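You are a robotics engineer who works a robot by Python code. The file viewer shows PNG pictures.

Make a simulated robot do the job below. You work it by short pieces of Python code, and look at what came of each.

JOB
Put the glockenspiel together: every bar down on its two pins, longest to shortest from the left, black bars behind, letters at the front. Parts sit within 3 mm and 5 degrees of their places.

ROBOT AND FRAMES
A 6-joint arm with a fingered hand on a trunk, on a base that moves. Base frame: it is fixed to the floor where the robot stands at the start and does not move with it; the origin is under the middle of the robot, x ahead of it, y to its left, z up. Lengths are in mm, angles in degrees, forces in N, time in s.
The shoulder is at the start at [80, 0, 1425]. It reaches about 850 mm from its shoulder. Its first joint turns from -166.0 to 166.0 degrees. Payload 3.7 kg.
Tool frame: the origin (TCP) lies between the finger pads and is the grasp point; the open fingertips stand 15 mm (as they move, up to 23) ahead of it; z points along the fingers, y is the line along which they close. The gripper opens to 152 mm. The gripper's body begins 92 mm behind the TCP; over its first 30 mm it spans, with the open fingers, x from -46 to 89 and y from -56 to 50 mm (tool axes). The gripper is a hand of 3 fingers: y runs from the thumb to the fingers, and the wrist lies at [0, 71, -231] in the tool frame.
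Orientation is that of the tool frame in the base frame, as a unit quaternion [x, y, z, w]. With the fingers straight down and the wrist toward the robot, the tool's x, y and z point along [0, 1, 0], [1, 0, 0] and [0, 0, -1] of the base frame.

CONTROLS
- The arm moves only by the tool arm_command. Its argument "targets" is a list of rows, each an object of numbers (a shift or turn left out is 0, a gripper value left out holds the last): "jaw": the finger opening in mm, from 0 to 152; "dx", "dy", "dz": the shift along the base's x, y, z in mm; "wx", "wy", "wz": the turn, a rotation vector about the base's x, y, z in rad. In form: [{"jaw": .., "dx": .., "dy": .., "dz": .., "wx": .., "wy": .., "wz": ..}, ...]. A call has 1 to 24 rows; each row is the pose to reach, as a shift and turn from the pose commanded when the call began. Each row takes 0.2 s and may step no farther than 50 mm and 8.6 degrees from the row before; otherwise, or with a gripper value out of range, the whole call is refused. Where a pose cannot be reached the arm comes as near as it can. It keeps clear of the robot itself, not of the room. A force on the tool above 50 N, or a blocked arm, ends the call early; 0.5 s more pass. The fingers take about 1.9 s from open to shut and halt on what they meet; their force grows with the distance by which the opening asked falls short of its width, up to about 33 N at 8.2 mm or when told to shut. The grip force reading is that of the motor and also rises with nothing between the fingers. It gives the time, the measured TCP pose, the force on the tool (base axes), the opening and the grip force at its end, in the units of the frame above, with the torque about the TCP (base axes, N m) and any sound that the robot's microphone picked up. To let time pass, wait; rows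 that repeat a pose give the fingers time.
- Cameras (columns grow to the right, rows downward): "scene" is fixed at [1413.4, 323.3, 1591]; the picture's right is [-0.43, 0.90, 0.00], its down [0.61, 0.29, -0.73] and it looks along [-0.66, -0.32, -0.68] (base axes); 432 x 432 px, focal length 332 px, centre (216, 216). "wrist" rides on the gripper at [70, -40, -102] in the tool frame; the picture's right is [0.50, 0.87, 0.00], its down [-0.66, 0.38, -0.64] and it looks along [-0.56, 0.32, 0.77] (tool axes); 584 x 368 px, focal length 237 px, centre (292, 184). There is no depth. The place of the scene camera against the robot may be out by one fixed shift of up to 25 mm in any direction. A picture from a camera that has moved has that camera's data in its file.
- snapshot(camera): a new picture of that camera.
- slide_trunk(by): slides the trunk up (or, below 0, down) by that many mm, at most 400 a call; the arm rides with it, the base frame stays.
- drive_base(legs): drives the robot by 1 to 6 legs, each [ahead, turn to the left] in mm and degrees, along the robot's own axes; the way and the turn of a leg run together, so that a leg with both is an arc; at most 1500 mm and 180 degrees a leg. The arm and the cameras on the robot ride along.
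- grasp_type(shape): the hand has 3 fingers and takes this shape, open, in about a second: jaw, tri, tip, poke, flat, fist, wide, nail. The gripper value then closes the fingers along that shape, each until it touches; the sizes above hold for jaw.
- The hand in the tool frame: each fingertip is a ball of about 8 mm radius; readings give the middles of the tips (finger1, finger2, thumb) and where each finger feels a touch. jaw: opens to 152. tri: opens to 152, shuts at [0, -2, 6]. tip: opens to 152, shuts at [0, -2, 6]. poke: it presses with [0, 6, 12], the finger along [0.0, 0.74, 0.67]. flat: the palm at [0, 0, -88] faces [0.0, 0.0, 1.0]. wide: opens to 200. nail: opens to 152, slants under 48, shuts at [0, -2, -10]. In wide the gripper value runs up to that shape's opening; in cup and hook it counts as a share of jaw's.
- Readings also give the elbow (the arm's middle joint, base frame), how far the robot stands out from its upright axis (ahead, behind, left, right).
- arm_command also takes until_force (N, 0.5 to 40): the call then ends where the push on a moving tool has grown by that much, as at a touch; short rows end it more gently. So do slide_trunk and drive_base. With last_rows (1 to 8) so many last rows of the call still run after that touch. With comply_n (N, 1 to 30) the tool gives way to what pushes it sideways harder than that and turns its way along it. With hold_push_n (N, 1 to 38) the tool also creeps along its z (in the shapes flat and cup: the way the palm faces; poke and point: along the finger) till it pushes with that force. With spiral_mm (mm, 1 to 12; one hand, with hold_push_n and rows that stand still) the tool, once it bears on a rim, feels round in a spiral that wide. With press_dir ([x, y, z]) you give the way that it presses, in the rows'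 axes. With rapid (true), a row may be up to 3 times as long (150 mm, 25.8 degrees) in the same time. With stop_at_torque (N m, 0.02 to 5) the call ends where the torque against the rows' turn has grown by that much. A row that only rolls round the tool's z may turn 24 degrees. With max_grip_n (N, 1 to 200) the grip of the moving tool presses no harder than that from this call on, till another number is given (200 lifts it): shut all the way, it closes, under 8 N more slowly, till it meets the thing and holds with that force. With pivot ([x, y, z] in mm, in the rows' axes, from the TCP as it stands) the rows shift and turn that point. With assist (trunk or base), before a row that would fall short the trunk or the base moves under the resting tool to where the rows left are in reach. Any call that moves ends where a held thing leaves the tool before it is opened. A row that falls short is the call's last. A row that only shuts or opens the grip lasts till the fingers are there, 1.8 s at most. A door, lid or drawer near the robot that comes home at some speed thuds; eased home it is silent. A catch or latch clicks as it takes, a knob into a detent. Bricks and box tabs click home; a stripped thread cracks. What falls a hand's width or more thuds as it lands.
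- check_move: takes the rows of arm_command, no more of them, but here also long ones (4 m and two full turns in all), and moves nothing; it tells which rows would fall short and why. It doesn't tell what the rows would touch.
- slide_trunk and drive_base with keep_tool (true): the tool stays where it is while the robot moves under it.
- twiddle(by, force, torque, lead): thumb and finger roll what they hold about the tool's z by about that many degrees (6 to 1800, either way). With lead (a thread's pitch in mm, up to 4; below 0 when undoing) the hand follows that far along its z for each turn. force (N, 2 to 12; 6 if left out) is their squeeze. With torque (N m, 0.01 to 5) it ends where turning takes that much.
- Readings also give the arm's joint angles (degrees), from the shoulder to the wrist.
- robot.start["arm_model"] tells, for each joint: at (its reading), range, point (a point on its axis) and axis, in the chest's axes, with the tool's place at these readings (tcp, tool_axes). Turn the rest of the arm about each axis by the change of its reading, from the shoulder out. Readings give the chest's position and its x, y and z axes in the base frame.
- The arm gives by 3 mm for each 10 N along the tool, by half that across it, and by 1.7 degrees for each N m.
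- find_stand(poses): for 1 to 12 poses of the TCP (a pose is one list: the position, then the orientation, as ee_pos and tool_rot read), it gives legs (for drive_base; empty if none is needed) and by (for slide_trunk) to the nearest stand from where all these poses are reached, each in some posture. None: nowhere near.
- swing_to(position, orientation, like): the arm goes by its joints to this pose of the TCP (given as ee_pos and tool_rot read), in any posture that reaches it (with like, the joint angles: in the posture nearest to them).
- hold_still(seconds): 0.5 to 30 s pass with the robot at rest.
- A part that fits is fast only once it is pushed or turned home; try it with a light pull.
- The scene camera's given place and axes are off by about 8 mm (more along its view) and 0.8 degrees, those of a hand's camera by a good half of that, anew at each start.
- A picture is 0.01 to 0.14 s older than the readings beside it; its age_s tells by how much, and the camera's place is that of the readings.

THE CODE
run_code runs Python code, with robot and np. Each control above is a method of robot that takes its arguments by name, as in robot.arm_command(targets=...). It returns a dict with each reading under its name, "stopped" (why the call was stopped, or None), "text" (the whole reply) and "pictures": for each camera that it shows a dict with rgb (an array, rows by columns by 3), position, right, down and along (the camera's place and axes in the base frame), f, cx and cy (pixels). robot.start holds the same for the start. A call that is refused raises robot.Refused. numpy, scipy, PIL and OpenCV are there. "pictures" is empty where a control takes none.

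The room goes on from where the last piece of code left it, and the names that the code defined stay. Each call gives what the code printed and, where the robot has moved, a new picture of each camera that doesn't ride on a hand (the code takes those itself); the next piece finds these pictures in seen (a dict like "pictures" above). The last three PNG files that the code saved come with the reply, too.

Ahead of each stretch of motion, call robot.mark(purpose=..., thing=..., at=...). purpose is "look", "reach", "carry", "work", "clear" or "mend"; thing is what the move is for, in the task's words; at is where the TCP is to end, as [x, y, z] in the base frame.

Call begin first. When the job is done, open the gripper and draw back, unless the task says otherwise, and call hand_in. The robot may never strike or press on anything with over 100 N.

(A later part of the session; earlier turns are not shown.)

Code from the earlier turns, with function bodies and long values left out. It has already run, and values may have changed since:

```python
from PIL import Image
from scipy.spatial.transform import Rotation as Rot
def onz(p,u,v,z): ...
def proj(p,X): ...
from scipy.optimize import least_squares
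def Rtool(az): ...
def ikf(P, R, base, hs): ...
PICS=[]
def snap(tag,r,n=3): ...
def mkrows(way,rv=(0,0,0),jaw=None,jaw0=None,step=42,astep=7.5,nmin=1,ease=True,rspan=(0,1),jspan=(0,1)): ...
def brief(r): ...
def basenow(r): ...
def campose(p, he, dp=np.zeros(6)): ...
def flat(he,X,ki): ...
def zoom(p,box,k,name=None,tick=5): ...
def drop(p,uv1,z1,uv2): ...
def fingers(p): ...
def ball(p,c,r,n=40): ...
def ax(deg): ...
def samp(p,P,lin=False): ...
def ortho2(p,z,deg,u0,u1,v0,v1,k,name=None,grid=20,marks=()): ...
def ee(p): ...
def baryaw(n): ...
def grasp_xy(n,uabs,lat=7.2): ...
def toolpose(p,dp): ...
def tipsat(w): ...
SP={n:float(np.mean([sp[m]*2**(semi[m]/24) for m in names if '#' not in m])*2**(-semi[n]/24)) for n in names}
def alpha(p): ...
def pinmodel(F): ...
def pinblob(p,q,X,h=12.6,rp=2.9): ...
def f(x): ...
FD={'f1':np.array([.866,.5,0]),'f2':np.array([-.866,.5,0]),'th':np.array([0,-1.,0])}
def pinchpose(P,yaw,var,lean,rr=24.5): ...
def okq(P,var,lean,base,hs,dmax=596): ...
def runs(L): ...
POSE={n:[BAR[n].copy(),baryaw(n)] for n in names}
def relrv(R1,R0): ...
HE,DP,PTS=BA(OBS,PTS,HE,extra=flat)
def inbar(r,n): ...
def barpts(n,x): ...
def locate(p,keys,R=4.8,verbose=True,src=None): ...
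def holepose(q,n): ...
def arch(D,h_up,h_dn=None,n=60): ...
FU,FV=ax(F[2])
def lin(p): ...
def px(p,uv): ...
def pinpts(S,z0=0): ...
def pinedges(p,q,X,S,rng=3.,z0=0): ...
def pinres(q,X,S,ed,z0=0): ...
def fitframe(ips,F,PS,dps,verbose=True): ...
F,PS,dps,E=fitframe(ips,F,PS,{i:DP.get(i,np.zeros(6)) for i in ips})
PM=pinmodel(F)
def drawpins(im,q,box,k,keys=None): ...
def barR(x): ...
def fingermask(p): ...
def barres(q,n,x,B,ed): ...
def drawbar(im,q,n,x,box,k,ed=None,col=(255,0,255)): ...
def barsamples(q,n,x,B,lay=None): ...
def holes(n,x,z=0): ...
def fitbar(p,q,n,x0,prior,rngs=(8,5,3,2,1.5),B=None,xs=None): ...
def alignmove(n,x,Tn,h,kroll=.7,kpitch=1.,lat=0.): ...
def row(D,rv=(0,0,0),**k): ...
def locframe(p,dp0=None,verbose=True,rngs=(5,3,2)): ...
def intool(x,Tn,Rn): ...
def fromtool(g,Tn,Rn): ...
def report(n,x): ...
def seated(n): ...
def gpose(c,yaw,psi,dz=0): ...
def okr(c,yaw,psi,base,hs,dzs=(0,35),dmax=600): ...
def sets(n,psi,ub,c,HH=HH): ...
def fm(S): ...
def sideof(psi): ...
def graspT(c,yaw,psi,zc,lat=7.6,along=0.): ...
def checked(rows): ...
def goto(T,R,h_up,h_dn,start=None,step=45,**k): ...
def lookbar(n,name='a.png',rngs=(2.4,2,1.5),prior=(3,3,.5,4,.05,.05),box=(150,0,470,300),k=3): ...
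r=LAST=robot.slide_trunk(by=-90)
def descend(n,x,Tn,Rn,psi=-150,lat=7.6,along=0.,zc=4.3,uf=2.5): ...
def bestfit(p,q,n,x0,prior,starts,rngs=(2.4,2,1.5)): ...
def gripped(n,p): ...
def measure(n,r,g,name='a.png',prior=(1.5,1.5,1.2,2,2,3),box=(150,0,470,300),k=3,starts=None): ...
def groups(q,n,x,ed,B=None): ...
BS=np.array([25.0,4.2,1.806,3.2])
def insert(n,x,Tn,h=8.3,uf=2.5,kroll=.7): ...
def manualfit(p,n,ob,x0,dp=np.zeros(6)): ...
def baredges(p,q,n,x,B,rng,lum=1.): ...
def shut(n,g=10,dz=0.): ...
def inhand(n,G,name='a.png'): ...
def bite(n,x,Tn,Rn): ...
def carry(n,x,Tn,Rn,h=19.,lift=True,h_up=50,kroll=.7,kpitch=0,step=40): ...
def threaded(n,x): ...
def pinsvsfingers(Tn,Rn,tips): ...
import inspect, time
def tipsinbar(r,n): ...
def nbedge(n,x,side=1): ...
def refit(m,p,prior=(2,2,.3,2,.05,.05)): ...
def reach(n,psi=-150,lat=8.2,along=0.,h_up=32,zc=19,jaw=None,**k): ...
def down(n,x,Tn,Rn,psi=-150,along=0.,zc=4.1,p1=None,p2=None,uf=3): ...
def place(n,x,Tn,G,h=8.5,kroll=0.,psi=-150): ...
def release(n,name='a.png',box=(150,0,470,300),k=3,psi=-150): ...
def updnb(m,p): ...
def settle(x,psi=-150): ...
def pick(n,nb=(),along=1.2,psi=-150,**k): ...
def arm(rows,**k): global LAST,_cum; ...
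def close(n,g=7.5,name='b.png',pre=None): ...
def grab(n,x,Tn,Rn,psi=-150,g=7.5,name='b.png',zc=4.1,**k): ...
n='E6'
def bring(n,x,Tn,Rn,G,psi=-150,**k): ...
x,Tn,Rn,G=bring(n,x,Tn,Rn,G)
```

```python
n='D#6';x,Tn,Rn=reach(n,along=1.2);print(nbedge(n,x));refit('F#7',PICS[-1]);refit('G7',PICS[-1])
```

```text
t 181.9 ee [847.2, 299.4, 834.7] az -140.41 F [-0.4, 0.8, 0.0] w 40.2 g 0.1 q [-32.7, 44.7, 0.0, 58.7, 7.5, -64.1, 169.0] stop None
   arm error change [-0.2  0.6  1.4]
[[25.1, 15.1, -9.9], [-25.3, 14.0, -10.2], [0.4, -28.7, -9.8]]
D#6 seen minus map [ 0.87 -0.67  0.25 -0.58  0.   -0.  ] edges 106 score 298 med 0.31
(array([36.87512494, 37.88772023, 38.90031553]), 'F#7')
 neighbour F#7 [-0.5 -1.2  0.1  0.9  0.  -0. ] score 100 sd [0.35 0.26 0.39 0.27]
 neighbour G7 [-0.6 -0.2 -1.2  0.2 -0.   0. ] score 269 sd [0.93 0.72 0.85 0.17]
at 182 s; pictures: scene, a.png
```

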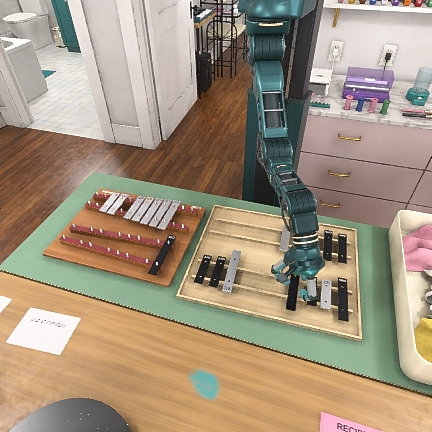

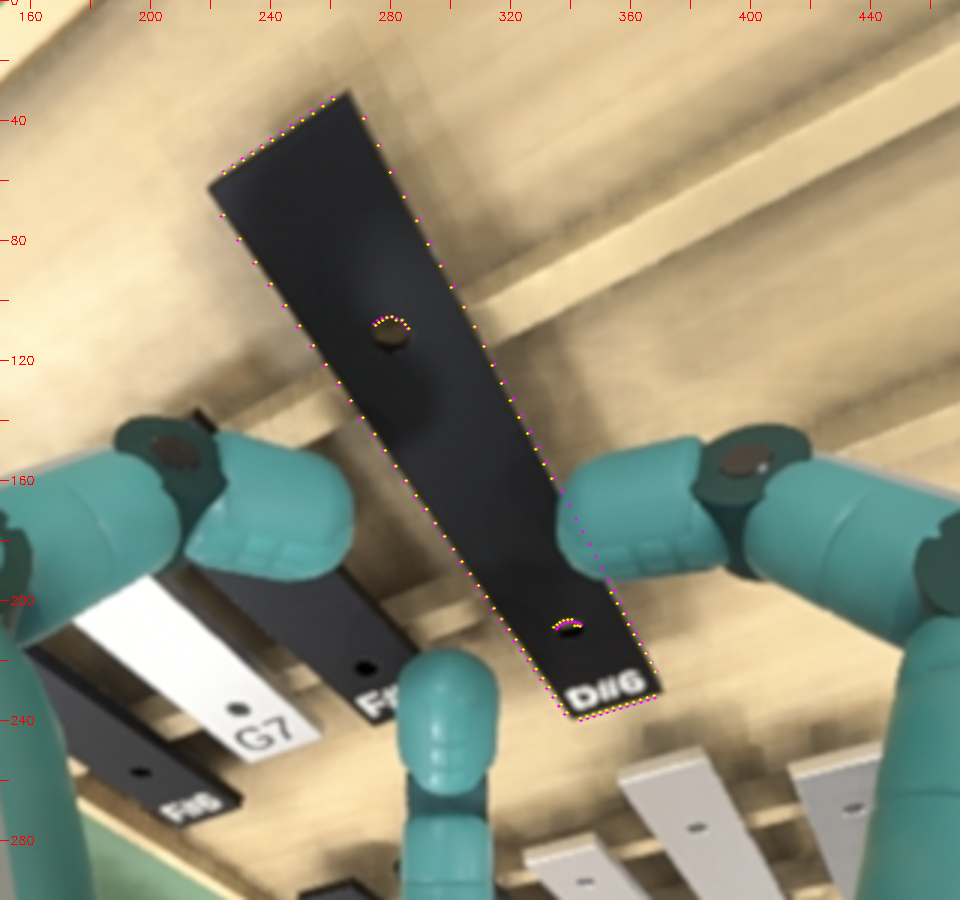

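```python
x,Tn,Rn,G=grab(n,x,Tn,Rn,along=1.2,zc=3.9,p1=22.6,p2=21.8)
```

```text
edge 36.9 pair 22.6 21.8 single -21.1
t 183.4 ee [848.0, 297.5, 819.0] az -140.82 F [-0.5, 0.2, 0.4] w 40.2 g 0.1 q [-32.7, 44.3, 0.0, 56.2, 6.9, -61.0, 169.0] stop None
   arm error change [0.2 0.5 0.6]
descend [  0.6  -2.4 -16.3] [-0.1 -0.2 -0.7]
tips [[0.4, -21.6, 4.7], [-24.1, 22.4, 4.8], [25.7, 21.8, 4.5]] touch []
t 184.9 ee [847.7, 297.3, 821.0] az -140.82 F [-0.7, -0.1, 2.1] w 31.0 g 6.0 q [-32.7, 44.3, 0.0, 56.2, 6.8, -61.1, 169.0] stop None
   arm error change [-0.3 -0.2  2. ]
tips [[0.3, -17.7, 6.0], [-19.1, 19.1, 7.0], [21.4, 19.7, 7.1]] touch [[-1.1, -13.5, -0.0], [-16.1, 11.4, -1.6], [18.7, 12.3, 0.1]]
gripped: moved by [ 0.8 -3.5  6.6  0.4 -3.1  1.8] score 210 in tool [  9.8   6.2 -10.5]
touch in bar axes [[-1.6, -9.6, -6.9], [-16.5, 15.3, -8.5], [18.3, 16.0, -8.7]]
at 185 s; pictures: scene, b.png
```

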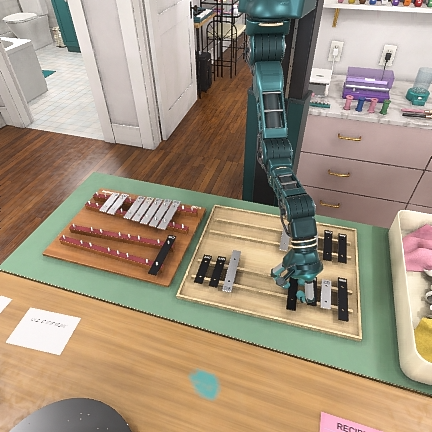

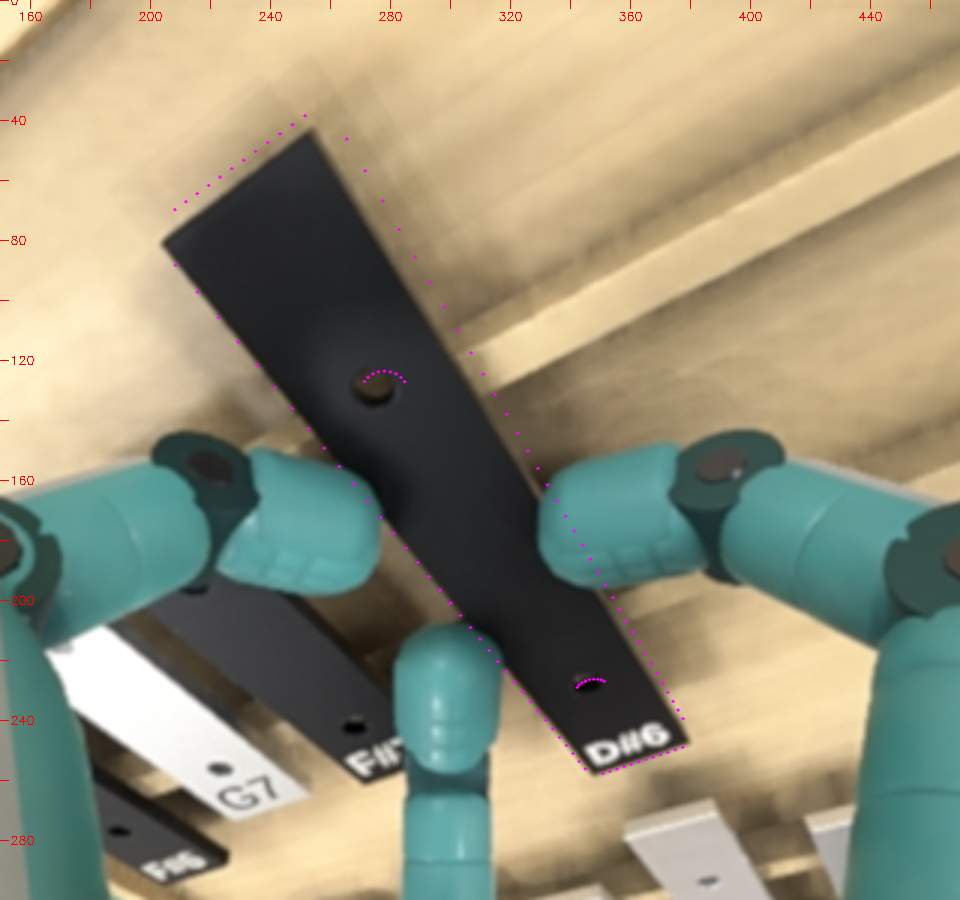

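```python
def typical(Tn,Rn,psi=-150,dy=1.5,roll=2.,lat=9.3):
    yaw=np.degrees(np.arctan2(Rn[1,1],Rn[0,1]))-psi;yaw=(yaw+180)%360-180;a_,b_=ax(yaw)
    return np.r_[Tn-b_*lat*sideof(psi)+[0,0,5.5],yaw+dy*sideof(psi),0,roll*sideof(psi)]
def gripped(n,p,psi=-150):
    q=campose(p,HE);Tn,Rn=toolpose(p,np.zeros(6));x0=typical(Tn,Rn,psi);a_,b_=ax(x0[3])
    x0[:3]+=a_*((POSE[n][0]-x0[:3])@a_)
    sc,x,ed,sd=bestfit(p,q,n,x0,(2,2,.5,3,.3,1.5),[(da,db,0,dy) for da in(-1,1) for db in(-1.2,0,1.2) for dy in(-1.5,0,1.5)],(2,1.6,1.3))
    print('gripped: moved by',(x-np.r_[POSE[n][0],POSE[n][1],0,0]).round(1),'score',round(sc),'in tool',intool(x,Tn,Rn)[0].round(1));return x,Tn,Rn
p=PICS[-1];x,Tn,Rn=gripped(n,p);bite(n,x,Tn,Rn);G=intool(x,Tn,Rn);box=(150,0,470,300);print(p['chest'],PICS[-2]['chest'])
Image.fromarray(drawbar(zoom(p,box,3,None,20),campose(p,HE),n,x,box,3)).save('b.png')
```

```text
gripped: moved by [-1.3 -1.1  1.6  1.9  0.3  0.9] score 253 in tool [ 6.6  6.3 -5.6]
touch in bar axes [[0.2, -12.1, -2.1], [-14.0, 13.1, -4.2], [20.8, 13.0, -2.3]]
[ 253.3    0.1 1257.6] [ 253.5   -0.1 1257.6]
at 185 s; pictures: b.png
```

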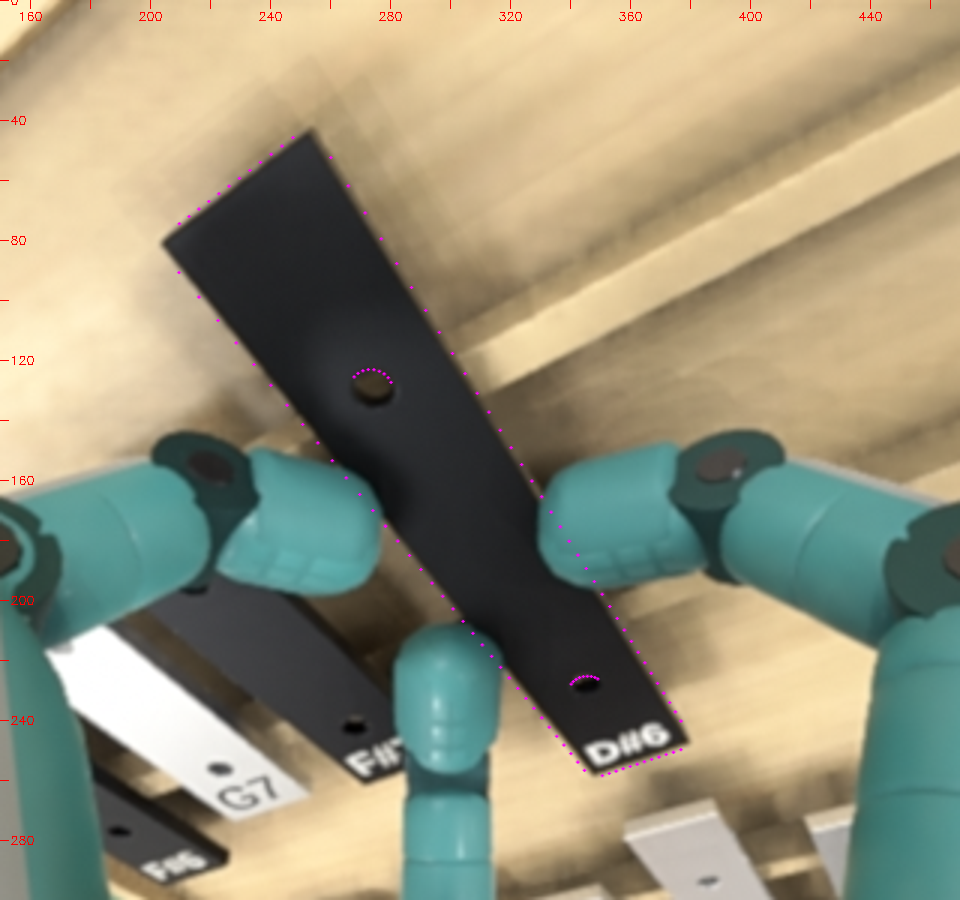

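```python
robot.mark(purpose='carry',thing='bar '+n,at=(seated(n)[:3]+[0,8,4]).round().tolist())
r=arm([row([0,0,2.5]),row([0,0,7.])]);print(r['fingertips'])
x,Tn,Rn,G=inhand(n,G)
```

```text
t 185.6 ee [849.9, 296.4, 825.3] az -140.82 F [0.1, 0.7, 0.2] w 29.9 g 7.2 q [-32.6, 44.5, 0.0, 57.1, 6.9, -62.2, 169.1] stop None
   arm error change [ 2.2 -0.9 -2.7]
[[23.5, 12.9, -8.5], [-18.2, 10.1, -11.0], [-0.4, -21.9, -12.4]]
[849.4 287.2 831.   10.    0.5   3.7] [ 7.2  6.4 -5.4] 266 {'s+': -0.78, 'e+': -0.66, 'h+': 0.33, 's-': -0.86, 'e-': -0.74, 'h-': 0.77}
touch in bar axes [[-0.3, -11.7, -4.1], [-13.7, 13.3, -3.5], [18.6, 12.6, -1.4]]
at 186 s; pictures: scene, a.png
```

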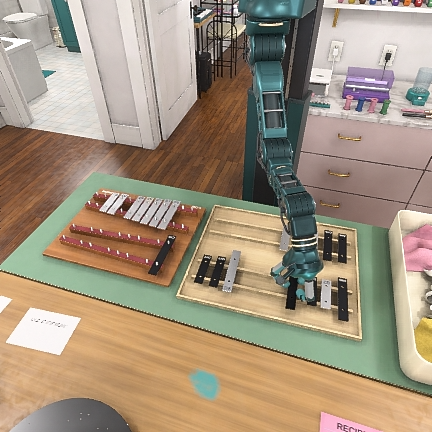

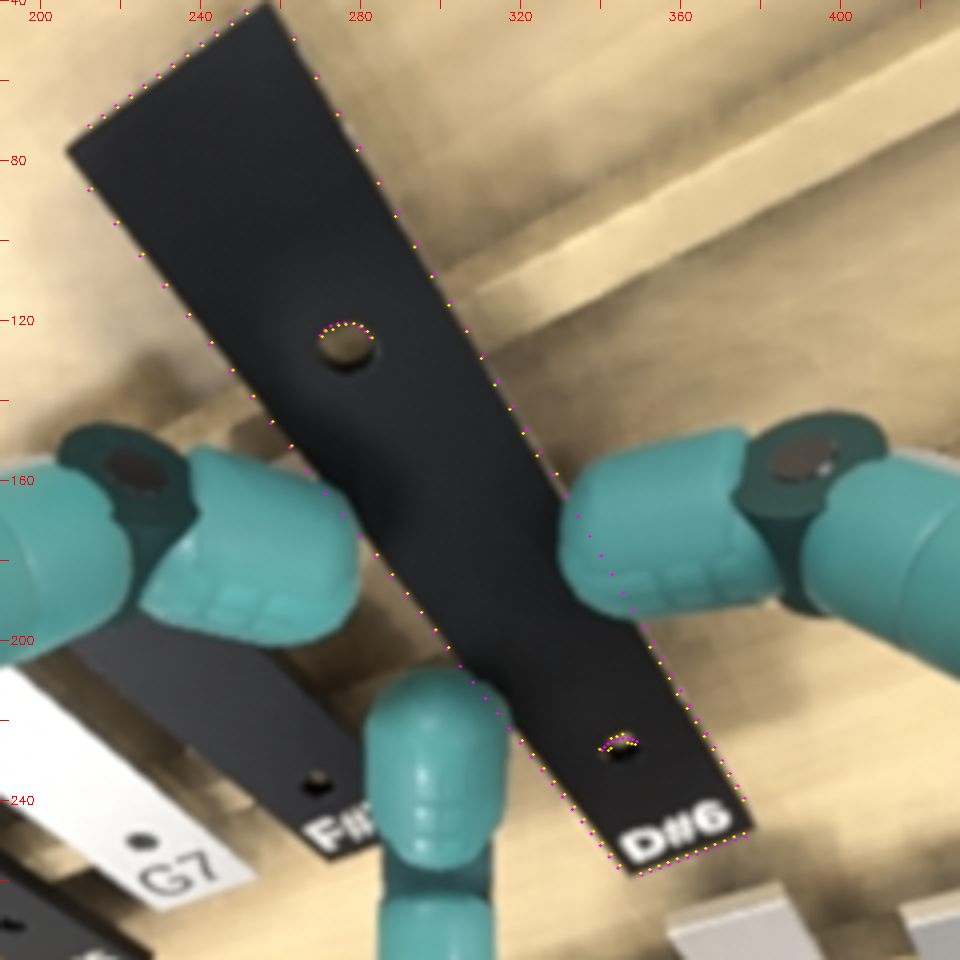

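```python
def bring(n,x,Tn,Rn,G,psi=-150,lift=True,**k):
    r=carry(n,settle(x,psi) if lift else x,Tn,Rn,kroll=0,lift=lift,**k)
    return finish(n,r,G,psi)
def finish(n,r,G,psi=-150):
    x,Tn,Rn,G=measure(n,r,G,name='c.png');bite(n,x,Tn,Rn)
    e=np.array([PM[n,j]-h for j,h in enumerate(holes(n,x,-4.2))])
    if np.hypot(e[:,0],e[:,1]).max()>4 or abs(x[4])>4 or abs(x[5])>10 or abs(G[0][2]+5.2)>1.6 or sum(t is not None for t in r['touch'])<3: print('LOOK FIRST');return x,Tn,Rn,G
    return place(n,x,Tn,G,psi=psi)
r=carry(n,x,Tn,Rn,kroll=0,lift=False,h_up=45)
x,Tn,Rn,G=measure(n,r,G);bite(n,x,Tn,Rn)
```

```text
t 188.6 ee [904.9, -81.9, 869.8] az -142.82 F [0.8, 0.2, 1.1] w 20.2 g 7.8 q [9.9, 45.9, 0.0, 63.8, 30.0, -82.6, 133.0] stop stopped in row 13: the held thing left the tool; the commanded pose is now the measured one
   arm error change [-5.1 30.  13.8]
[[11.8, 6.7, -13.9], [-10.5, 5.8, -14.1], [-0.6, -16.6, -11.7]] None
Traceback (most recent call last):
  File "code114", line 9, in <module>
    r=carry(n,x,Tn,Rn,kroll=0,lift=False,h_up=45)
  File "code79", line 8, in carry
    if r['stopped']: raise RuntimeError(r['stopped'])
                     ^^^^^^^^^^^^^^^^^^^^^^^^^^^^^^^^
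RuntimeError: stopped in row 13: the held thing left the tool; the commanded pose is now the measured one
at 189 s; pictures: scene
```

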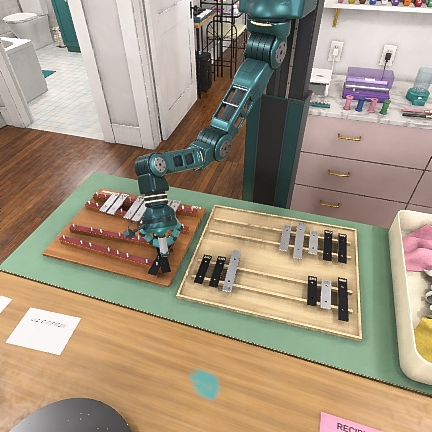

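```python
print(LAST['text'])
p=snap('drop',LAST,4)
Image.fromarray(p['rgb']).resize((1168,736),Image.LANCZOS).save('a.png')
ss=[robot.snapshot(camera='scene')['pictures']['scene'] for i in range(6)];s=dict(ss[-1]);s['rgb']=np.mean([q['rgb'].astype(float) for q in ss],0).astype(np.uint8)
Image.fromarray(s['rgb'][180:310,100:230]).resize((910,910),Image.LANCZOS).save('b.png')
```

```text
clock: 188.6
ee_pos: [904.9, -81.9, 869.8]
tool_rot: [0.896, -0.445, 0.002, -0.001]
ft_force: [0.8, 0.2, 1.1]
wrist_torque: [-0.02, -0.02, 0.03]
gripper_width: 20.2
grip_force: 7.8
shape: nail
fingertips: [[11.8, 6.7, -13.9], [-10.5, 5.8, -14.1], [-0.6, -16.6, -11.7]]
joint angles: [9.9, 45.9, 0.0, 63.8, 30.0, -82.6, 133.0]
elbow: [596.2, -64.5, 1043.1]
joints allow a turn about the tool's z of: [30.0, -50.0]
trunk travel left (down, up): [-617.0, 223.0]
robot x, y, heading: [252.2, -0.2, -3.1]
stands out: [759.0, 268.0, 304.0, 304.0]
chest position: [254.2, 2.1, 1257.1]
chest axes: [[0.9983, -0.0581, 0.0002], [0.0581, 0.9983, -0.0017], [-0.0001, 0.0017, 1.0]]
stops so far: 1
stopped in row 13: the held thing left the tool; the commanded pose is now the measured one
at 189 s; pictures: a.png, b.png
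```

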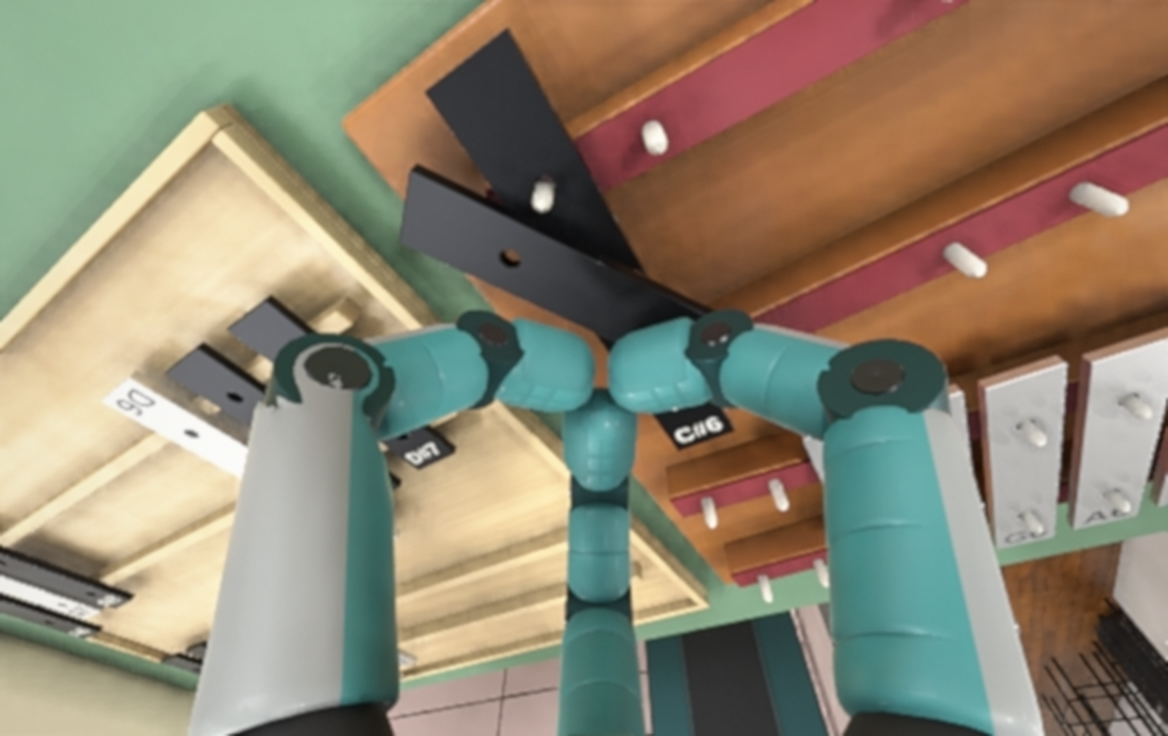

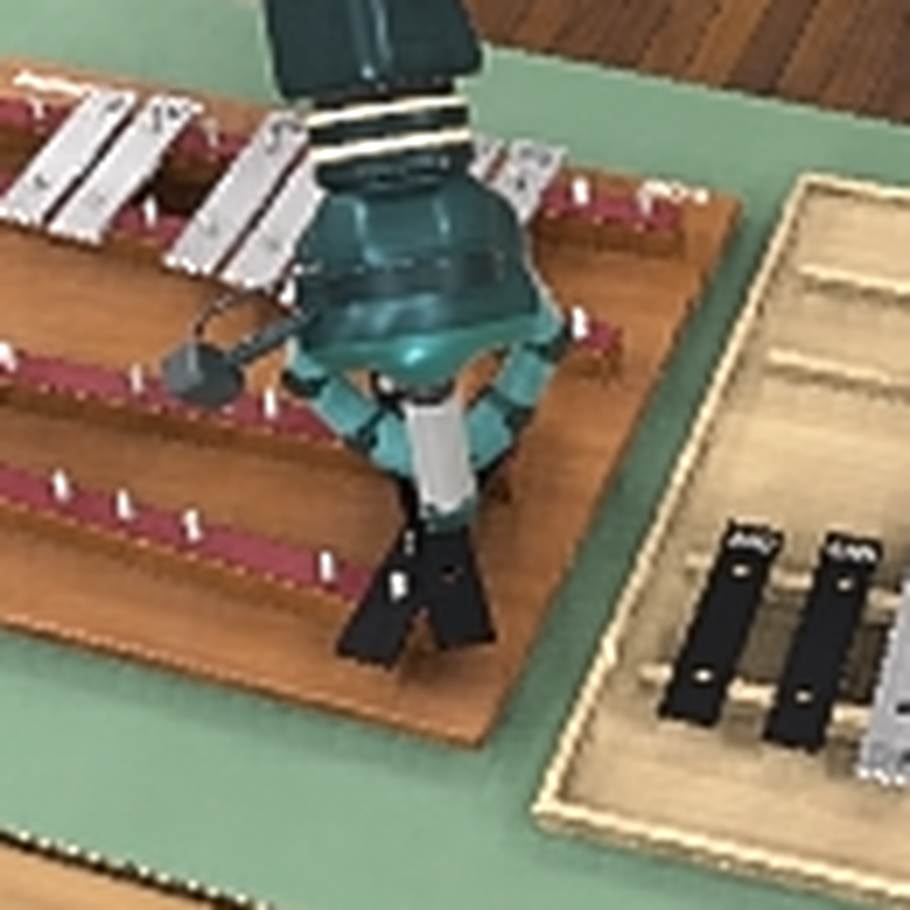

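```python
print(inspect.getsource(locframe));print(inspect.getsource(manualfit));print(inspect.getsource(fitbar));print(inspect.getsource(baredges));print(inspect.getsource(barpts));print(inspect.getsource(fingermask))
dp=locframe(p);q=campose(p,HE,dp)
for px_ in [(415/2,166/2),(400/2,240/2),(511/2,257/2),(716/2,313/2)]:
    for z_ in (842.7,846.9): print(px_,z_,onz(q,px_,z_).round(1) if True else 0)
print(seated('C#6'),PM['C#6',0],PM['C#6',1],PM['D#6',0],PM['D#6',1])
```

```text
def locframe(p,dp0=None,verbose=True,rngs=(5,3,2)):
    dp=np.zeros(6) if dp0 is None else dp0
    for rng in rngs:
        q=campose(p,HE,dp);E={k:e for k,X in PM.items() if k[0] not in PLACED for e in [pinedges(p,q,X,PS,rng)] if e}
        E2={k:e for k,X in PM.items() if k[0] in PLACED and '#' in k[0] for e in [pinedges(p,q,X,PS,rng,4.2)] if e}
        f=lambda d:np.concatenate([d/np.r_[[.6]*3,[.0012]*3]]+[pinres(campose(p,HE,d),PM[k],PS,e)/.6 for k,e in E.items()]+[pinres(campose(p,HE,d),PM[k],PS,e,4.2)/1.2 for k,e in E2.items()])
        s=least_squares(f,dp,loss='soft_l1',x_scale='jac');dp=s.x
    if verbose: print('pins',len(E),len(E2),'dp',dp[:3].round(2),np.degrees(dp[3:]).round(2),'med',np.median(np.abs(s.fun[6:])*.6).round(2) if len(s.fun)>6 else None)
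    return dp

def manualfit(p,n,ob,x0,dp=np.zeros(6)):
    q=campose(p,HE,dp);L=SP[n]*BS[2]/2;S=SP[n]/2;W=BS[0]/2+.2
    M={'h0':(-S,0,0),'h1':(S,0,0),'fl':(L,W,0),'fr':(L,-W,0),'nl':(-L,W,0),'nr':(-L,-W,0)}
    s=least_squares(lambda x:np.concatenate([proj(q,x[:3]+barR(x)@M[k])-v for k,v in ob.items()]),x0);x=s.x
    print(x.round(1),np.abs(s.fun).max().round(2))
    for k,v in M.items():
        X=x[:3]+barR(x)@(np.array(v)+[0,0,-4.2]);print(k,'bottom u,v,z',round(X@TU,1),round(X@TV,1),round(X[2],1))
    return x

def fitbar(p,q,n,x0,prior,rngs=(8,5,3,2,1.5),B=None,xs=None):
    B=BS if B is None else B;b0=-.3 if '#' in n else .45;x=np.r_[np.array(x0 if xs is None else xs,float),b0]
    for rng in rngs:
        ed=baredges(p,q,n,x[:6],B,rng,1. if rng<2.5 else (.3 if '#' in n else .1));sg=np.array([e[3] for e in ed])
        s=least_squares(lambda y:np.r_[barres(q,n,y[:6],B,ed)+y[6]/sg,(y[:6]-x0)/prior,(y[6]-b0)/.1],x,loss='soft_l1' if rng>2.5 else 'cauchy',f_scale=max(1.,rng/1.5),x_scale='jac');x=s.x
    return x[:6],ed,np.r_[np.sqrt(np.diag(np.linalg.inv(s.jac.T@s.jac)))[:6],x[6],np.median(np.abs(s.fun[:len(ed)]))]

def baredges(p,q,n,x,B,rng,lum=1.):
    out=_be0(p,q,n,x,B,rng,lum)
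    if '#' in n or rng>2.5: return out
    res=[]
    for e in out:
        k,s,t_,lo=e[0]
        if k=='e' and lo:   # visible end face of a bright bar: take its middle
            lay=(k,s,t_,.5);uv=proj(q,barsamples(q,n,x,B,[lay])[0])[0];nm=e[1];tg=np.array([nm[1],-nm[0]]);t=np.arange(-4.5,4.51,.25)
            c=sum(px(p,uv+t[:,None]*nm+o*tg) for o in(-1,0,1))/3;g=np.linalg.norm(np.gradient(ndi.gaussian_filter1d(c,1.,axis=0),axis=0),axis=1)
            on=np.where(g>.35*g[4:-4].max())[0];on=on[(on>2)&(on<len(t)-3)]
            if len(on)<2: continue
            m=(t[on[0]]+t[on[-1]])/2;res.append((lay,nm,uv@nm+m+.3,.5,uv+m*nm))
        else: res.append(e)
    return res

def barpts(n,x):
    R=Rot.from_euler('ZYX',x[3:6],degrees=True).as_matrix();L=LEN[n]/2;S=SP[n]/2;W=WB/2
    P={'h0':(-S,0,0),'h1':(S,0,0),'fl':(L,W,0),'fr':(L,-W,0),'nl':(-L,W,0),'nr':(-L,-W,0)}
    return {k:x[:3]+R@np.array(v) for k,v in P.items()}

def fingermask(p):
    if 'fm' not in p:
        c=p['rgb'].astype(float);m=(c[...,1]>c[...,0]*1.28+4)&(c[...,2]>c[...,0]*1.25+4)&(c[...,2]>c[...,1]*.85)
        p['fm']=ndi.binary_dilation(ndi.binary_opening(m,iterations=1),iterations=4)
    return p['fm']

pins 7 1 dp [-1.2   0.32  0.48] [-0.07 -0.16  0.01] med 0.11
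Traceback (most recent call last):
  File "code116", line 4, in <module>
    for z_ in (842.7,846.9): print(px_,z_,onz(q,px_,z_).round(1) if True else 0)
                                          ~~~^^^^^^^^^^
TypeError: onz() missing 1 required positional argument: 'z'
at 189 s; pictures: none, as the robot has not moved
```

```python
fr=lambda X:np.array([(X-seated('C#6')[:3])@FU,(X-seated('C#6')[:3])@FV,X[2]]).round(1)
for px_ in [(415/2,170/2),(400/2,240/2),(511/2,257/2),(716/2,317/2)]:
    for z_ in (842.7,846.9): print(px_,z_,fr(onz(q,px_[0],px_[1],z_)))
print(fr(PM['C#6',0]),fr(PM['C#6',1]),fr(PM['D#6',0]),fr(PM['D#6',1]))
box=(180,40,400,230)
z_=zoom(p,box,5,None,10);a=np.array(z_).astype(float);a=(255*(a/255)**.55).astype(np.uint8)
Image.fromarray(a).save('a.png')
```

```text
(207.5, 85.0) 842.7 [ 64.9  26.4 842.7]
(207.5, 85.0) 846.9 [ 65.2  24.5 846.9]
(200.0, 120.0) 842.7 [ 52.4  44.4 842.7]
(200.0, 120.0) 846.9 [ 53.1  41.8 846.9]
(255.5, 128.5) 842.7 [ 31.3  19.4 842.7]
(255.5, 128.5) 846.9 [ 32.8  17.7 846.9]
(358.0, 158.5) 842.7 [-20.2 -25.9 842.7]
(358.0, 158.5) 846.9 [-17.1 -26.2 846.9]
[-42.5   0.  838.5] [ 42.5  -0.  838.5] [-40.1 -32.  838.5] [ 40.1 -32.1 838.5]
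at 189 s; pictures: a.png
```

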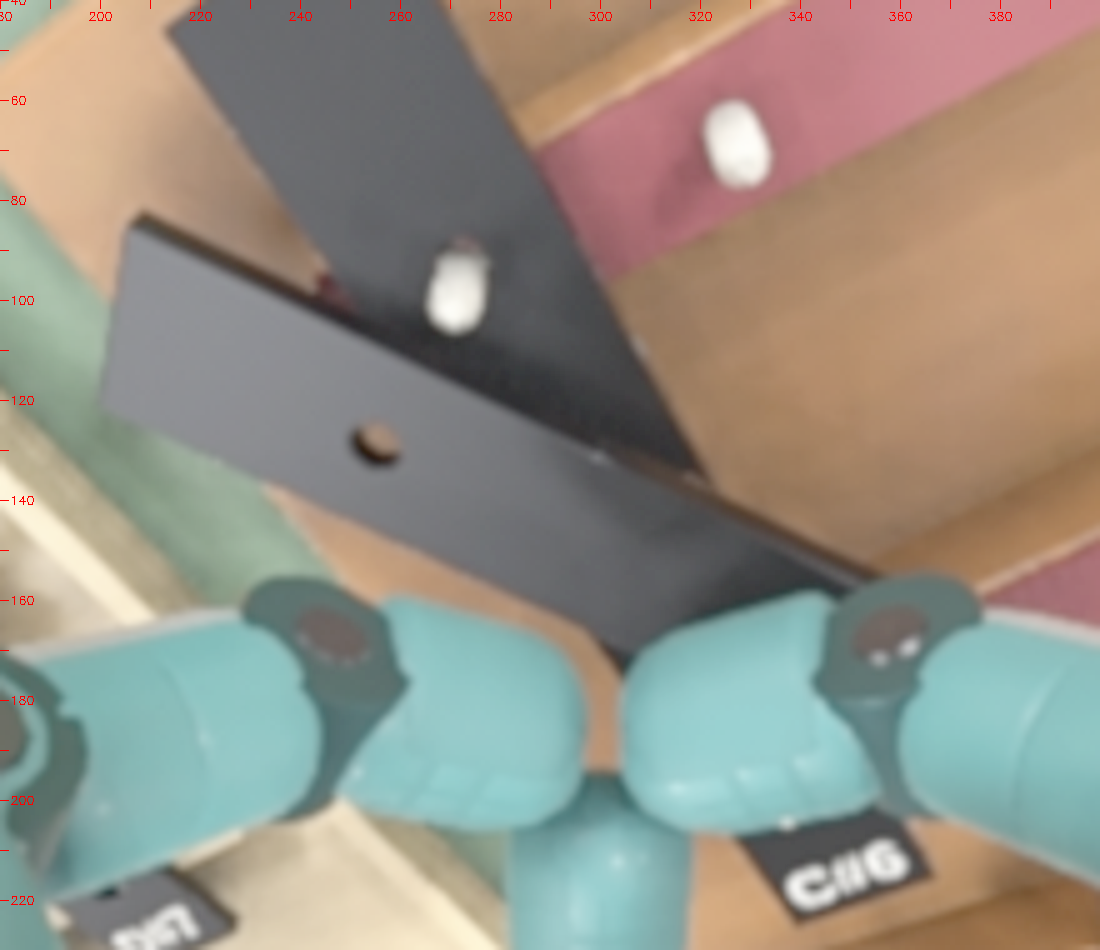

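```python
n='D#6';C0=seated('C#6')[:3]
def frx(al,le,z,dy,pi,ro): return np.r_[(C0+FU*al+FV*le)[:2],z,F[2]+dy,pi,ro]
res=[]
for z0,pi,ro in[(850,8,-15),(851,6,-20),(849,10,-10),(851,5,-25)]:
    x0=frx(-2.5,-1.8,z0,30.5,pi,ro)
    qq=q;L=SP[n]*BS[2]/2;S=SP[n]/2;W=BS[0]/2
    M={'h1':((S,0,0),(255.3,128.7)),'fl':((L,W,0),(199.8,120.8)),'fr':((L,-W,0),(205.5,85.8))}
    s_=least_squares(lambda x:np.r_[np.concatenate([proj(qq,x[:3]+barR(x)@v[0])-v[1] for v in M.values()]),(x-x0)/[9,9,3,9,4,9]],x0)
    x,ed,sd=fitbar(p,q,n,s_.x,np.array([3,3,3,3,5,8]),(3,2,1.5));res.append((x,ed))
    print(fr(s_.x[:3]),(s_.x[3:]-[F[2],0,0]).round(1),'->',fr(x[:3]),(x[3:]-[F[2],0,0]).round(1),len(ed),sd.round(2))
    Rb=barR(x);pin=PM[n,0]+[0,0,13.7];print('   near pin top in bar axes',(Rb.T@(pin-x[:3])).round(1),' C#6 top points',[ (Rb.T@(C0+FU*a+FV*l-x[:3])).round(1).tolist() for a,l in[(8,12.5),(20,12.5),(35,12.5),(-20,-12.5),(0,-12.5)]])
x,ed=res[0]
im=drawbar(zoom(p,box,5,None,10),q,n,x,box,5,ed);a=np.array(im).astype(float);Image.fromarray((255*(a/255)**.55).astype(np.uint8)).save('a.png')
```

```text
[ -1.2  -3.5 849. ] [ 34.3   6.  -11.8] -> [ -0.9  -3.9 850.5] [ 34.1   5.8 -10.8] 54 [0.45 0.56 1.4  0.36 0.72 0.78 0.04 0.22]
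   near pin top in bar axes [-48.2  -0.8  -3.3]  C#6 top points [[17.2, 9.6, -4.3], [27.1, 2.8, -4.6], [39.5, -5.7, -4.9], [-19.8, 5.3, -9.0], [-3.3, -6.0, -9.4]]
[ -1.2  -3.7 849.3] [ 34.1   5.6 -12.7] -> [ -0.8  -3.9 850.6] [ 34.1   5.8 -10.7] 54 [0.45 0.57 1.41 0.36 0.72 0.77 0.02 0.2 ]
   near pin top in bar axes [-48.2  -0.7  -3.5]  C#6 top points [[17.2, 9.7, -4.4], [27.1, 2.9, -4.7], [39.5, -5.6, -5.0], [-19.8, 5.4, -9.1], [-3.3, -5.9, -9.5]]
[ -1.2  -3.3 848.7] [ 34.5   6.4 -11. ] -> [ -0.9  -3.8 850.3] [ 34.1   5.9 -10.8] 54 [0.44 0.52 1.34 0.36 0.73 0.78 0.07 0.21]
   near pin top in bar axes [-48.3  -0.9  -3.3]  C#6 top points [[17.2, 9.5, -4.2], [27.1, 2.7, -4.4], [39.4, -5.8, -4.8], [-19.8, 5.2, -8.9], [-3.3, -6.1, -9.3]]
[ -1.3  -3.7 849.1] [ 34.    5.2 -13.3] -> [ -0.8  -3.9 850.6] [ 34.1   5.8 -10.7] 54 [0.45 0.57 1.41 0.35 0.72 0.77 0.02 0.19]
   near pin top in bar axes [-48.2  -0.7  -3.5]  C#6 top points [[17.2, 9.7, -4.4], [27.1, 2.9, -4.7], [39.5, -5.6, -5.0], [-19.8, 5.4, -9.1], [-3.3, -5.9, -9.5]]
at 189 s; pictures: a.png
```

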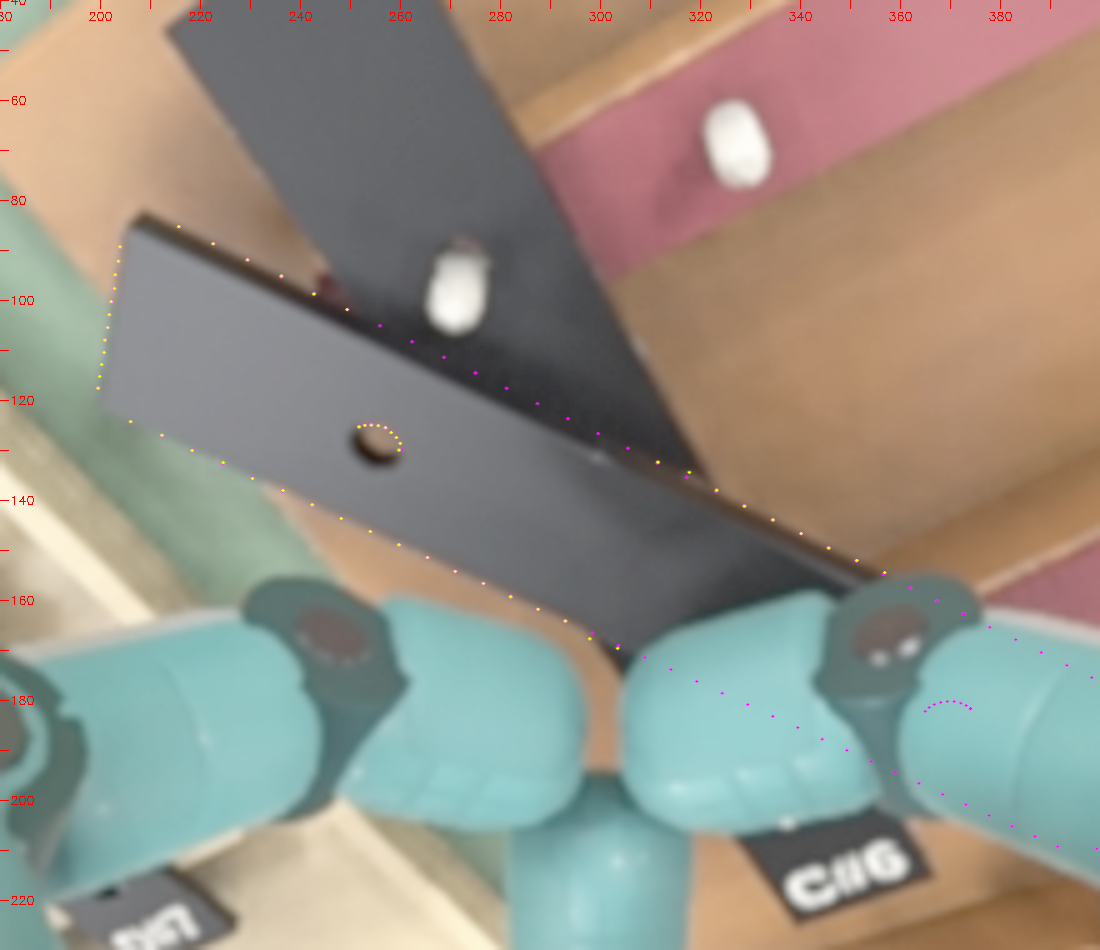

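```python
XD=x.copy();XD[2]+=.2
def graspX(x,psi=-150,lat=7.,along=0.,zc=4.3,tp=0.,tr=0.):
    "tool pose for a bar at any tilt; tp, tr: extra pitch and roll of the hand (deg)"
    Rb=barR(x);R=Rb@Rot.from_euler('YX',[tp,tr],degrees=True).as_matrix()@Rtool(psi)
    return x[:3]+Rb@[along,lat*sideof(psi),zc]+R@[0,0,10.],R
def fingerclear(T,R,r=28.9,pins=None):
    out=[]
    for nm,e in FD.items():
        c=T+R@(e*r+[0,0,-10]);d=R@(e*np.cos(np.radians(24))+[0,0,-np.sin(np.radians(24))])
        for k,X in PM.items():
            t=X+[0,0,11.3];s=np.clip((t-c)@d,0,40);dist=np.linalg.norm(t-c-s*d)-8-2.4
            if dist<6: out.append((nm,k,round(dist,1)))
        out.append((nm,'bottom',round((c+R@[0,0,8.8])[2],1)))
    return out
B,hs=basenow(LAST)
for al in(0,6,9,12,15):
    T,R=graspX(XD,along=al,lat=7.5);print(al,fingerclear(T,R),[(h_,round(o[1]),None if o[0] is None else o[0].round()) for h_ in(hs,1200) for o in [ikf(T,R,B,h_)]])
```

```text
0 [('f1', 'bottom', np.float64(850.2)), ('f2', ('C#6', 0), np.float64(-3.8)), ('f2', 'bottom', np.float64(844.7)), ('th', 'bottom', np.float64(839.6))] [(1257.1, 570, array([  8.,  49.,   0.,  54.,  29., -93.,  98.])), (1200, 555, array([   8.,   51.,    0.,   62.,   29., -102.,  103.]))]
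6 [('f1', 'bottom', np.float64(849.6)), ('f2', ('C#6', 0), np.float64(-1.4)), ('f2', 'bottom', np.float64(844.1)), ('th', 'bottom', np.float64(839.0))] [(1257.1, 574, array([  7.,  50.,   0.,  52.,  29., -92.,  98.])), (1200, 559, array([   7.,   52.,    0.,   60.,   29., -101.,  103.]))]
9 [('f1', 'bottom', np.float64(849.3)), ('f2', ('C#6', 0), np.float64(0.0)), ('f2', 'bottom', np.float64(843.8)), ('th', 'bottom', np.float64(838.7))] [(1257.1, 575, array([  7.,  50.,   0.,  51.,  29., -91.,  98.])), (1200, 561, array([   7.,   52.,    0.,   59.,   29., -100.,  103.]))]
12 [('f1', 'bottom', np.float64(849.0)), ('f2', ('C#6', 0), np.float64(1.6)), ('f2', 'bottom', np.float64(843.5)), ('th', 'bottom', np.float64(838.4))] [(1257.1, 577, array([  7.,  51.,   0.,  50.,  29., -90.,  98.])), (1200, 562, array([  7.,  53.,   0.,  58.,  29., -99., 103.]))]
15 [('f1', 'bottom', np.float64(848.7)), ('f2', ('C#6', 0), np.float64(3.3)), ('f2', 'bottom', np.float64(843.2)), ('th', 'bottom', np.float64(838.1))] [(1257.1, 579, array([  7.,  51.,   0.,  49.,  29., -90.,  98.])), (1200, 564, array([  7.,  53.,   0.,  57.,  29., -99., 103.]))]
at 189 s; pictures: none, as the robot has not moved
```

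```python
T,R=graspX(XD,along=7,lat=7.5,zc=17)
Tn,Rn=toolpose(p,dp)
robot.mark(purpose='mend',thing='bar D#6',at=graspX(XD,along=7,lat=7.5)[0].round().tolist())
D=T-Tn;print(D,np.degrees(relrv(R,Rn)))
rows=mkrows([D*[.6,.6,.1],D],relrv(R,Rn),jaw=40.,step=20,astep=7);r=arm(checked(rows),max_grip_n=200);JAWNOW=40.;print(r['fingertips'])
p=snap('preD#6b',r,4);dp=locframe(p);q=campose(p,HE,dp);Tn,Rn=toolpose(p,dp)
sc,x,ed,sd=bestfit(p,q,n,XD,(2,2,1.5,2,1.5,2),[(0,0,0,0),(1,0,0,0),(-1,0,0,0),(0,1,0,0),(0,-1,0,0)],(3,2,1.5));print((x-XD).round(1),sc,sd.round(2))
box=(150,0,470,300);im=drawpins(drawbar(zoom(p,box,3,None,20),q,n,x,box,3,ed),q,box,3);a=np.array(im).astype(float);Image.fromarray((255*(a/255)**.65).astype(np.uint8)).save('a.png')
```

```text
[  0.20304844   0.39219927 -14.1650532 ] [-12.43681924   1.2171678   35.26110116]
t 191.0 ee [903.7, -81.9, 856.9] az -107.89 F [0.2, 0.0, -0.8] w 38.9 g 0.0 q [6.8, 50.4, 0.0, 53.5, 28.7, -93.7, 99.7] stop None
   arm error change [-1.4 -0.4  1.3]
[[23.8, 14.0, -9.6], [-24.4, 13.1, -10.2], [0.0, -27.7, -9.5]]
pins 9 1 dp [-0.28  0.49  0.03] [-0.02 -0.04 -0.03] med 0.13
[ 0.9  0.1  3.1  0.1 -0.3  0.4] 225.0678273281669 [ 0.22  0.11  0.62  0.08  0.35  0.99 -0.92  0.38]
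at 191 s; pictures: scene, a.png
```

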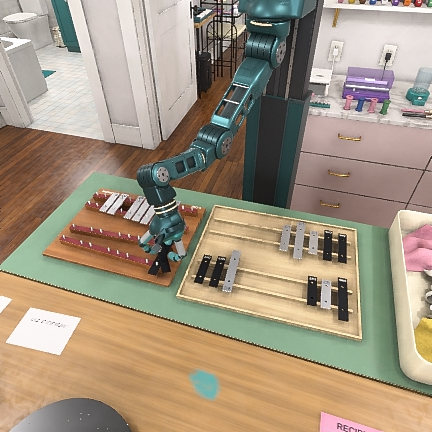

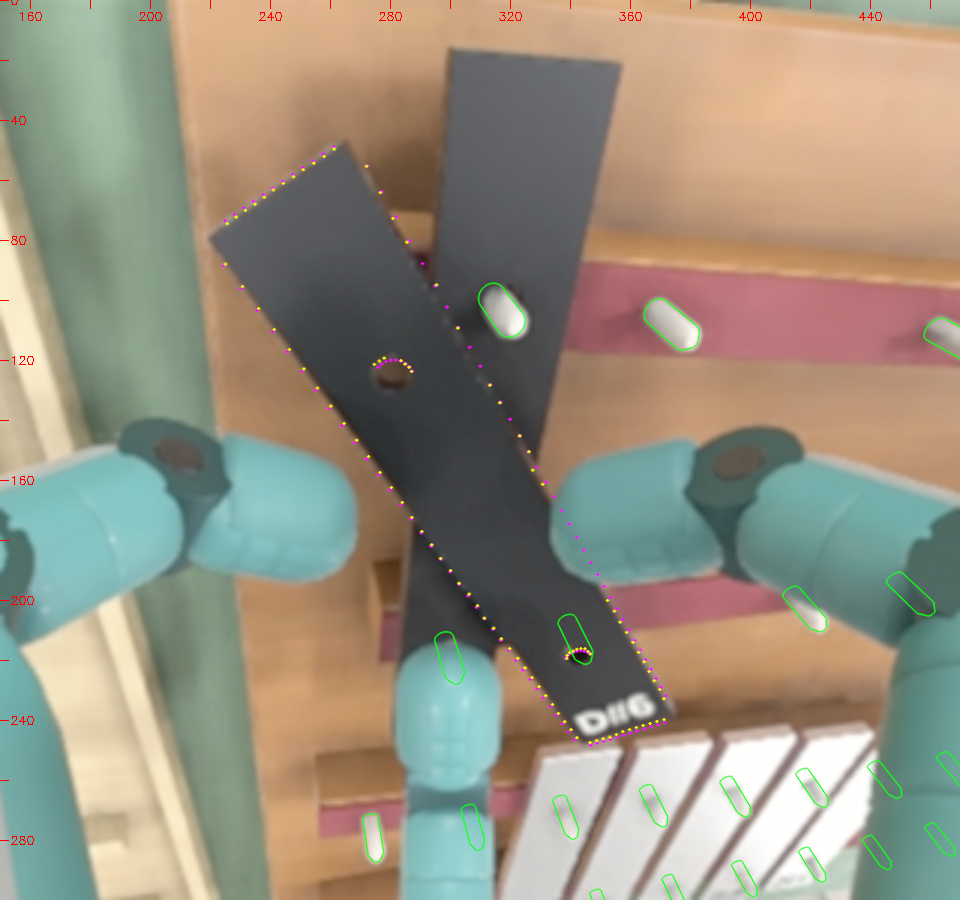

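```python
def support(x):
    Rb=barR(x);pin=PM[n,0]+[0,0,13.7];return (Rb.T@(pin-x[:3])).round(1),[(Rb.T@(C0+FU*a+FV*l-x[:3])).round(1).tolist() for a,l in[(6,12.5),(20,12.5),(38,12.5)]]
for zz in(0,.6,1.2):
    x0=XD.copy();x0[2]+=zz
    sc,x,ed,sd=bestfit(p,q,n,x0,(2,2,.15,2,1.,1.5),[(0,0,0,0),(1,0,0,0),(-1,0,0,0),(0,1,0,0),(0,-1,0,0)],(3,2,1.5));print((x-XD).round(1),round(sc),sd.round(2),groups(q,n,x,ed),support(x))
    if zz==0: xb=x;edb=ed
x=xb;im=drawbar(zoom(p,(200,30,400,260),4,None,20),q,n,x,(200,30,400,260),4,edb);a=np.array(im).astype(float);Image.fromarray((255*(a/255)**.65).astype(np.uint8)).save('a.png')
print('tips in bar',[(barR(x).T@(Tn+Rn@t-x[:3])).round(1).tolist() for t in r['fingertips']])
for al,zc,tp,tr in[(7,5.6,0,0),(7,5.2,1.5,0),(8,4.8,1.5,0)]:
    T,R=graspX(x,along=al,lat=8.,zc=zc,tp=tp,tr=tr);print(al,zc,fingerclear(T,R,27.7))
```

```text
[ 0.9  0.1  3.2  0.1 -0.3  0.3] 224 [ 0.22  0.11  0.62  0.08  0.35  0.93 -0.91  0.39] {'s+': -0.93, 'e+': -0.9, 'h+': -0.23, 's-': -0.84, 'e-': -1.08, 'h-': -0.37} (array([-48.7,   0.4,  -6.4]), [[15.1, 11.8, -7.7], [26.7, 3.9, -8.0], [41.5, -6.3, -8.4]])
[ 0.9  0.1  3.   0.1 -0.2  0.3] 225 [ 0.21  0.11  0.61  0.08  0.34  0.93 -0.89  0.38] {'s+': -0.92, 'e+': -0.88, 'h+': -0.45, 's-': -0.85, 'e-': -1.07, 'h-': -0.28} (array([-48.6,   0.3,  -6.3]), [[15.2, 11.8, -7.5], [26.7, 3.8, -7.9], [41.5, -6.4, -8.3]])
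[0.8 0.1 2.7 0.1 0.  0.4] 227 [ 0.21  0.11  0.58  0.08  0.31  0.93 -0.89  0.39] {'s+': -0.93, 'e+': -0.9, 'h+': -0.96, 's-': -0.9, 'e-': -1.05, 'h-': -0.15} (array([-48.6,   0.3,  -6.2]), [[15.2, 11.6, -7.2], [26.8, 3.7, -7.4], [41.6, -6.6, -7.8]])
tips in bar [[5.7, -18.7, 14.6], [-17.6, 23.5, 15.6], [30.0, 22.7, 14.3]]
7 5.6 [('f1', 'bottom', np.float64(853.6)), ('f2', ('C#6', 0), np.float64(3.6)), ('f2', 'bottom', np.float64(848.4)), ('th', 'bottom', np.float64(843.8))]
7 5.2 [('f1', 'bottom', np.float64(853.2)), ('f2', ('C#6', 0), np.float64(4.1)), ('f2', 'bottom', np.float64(848.6)), ('th', 'bottom', np.float64(842.8))]
8 4.8 [('f1', 'bottom', np.float64(852.7)), ('f2', ('C#6', 0), np.float64(4.2)), ('f2', 'bottom', np.float64(848.1)), ('th', 'bottom', np.float64(842.3))]
at 191 s; pictures: a.png
```

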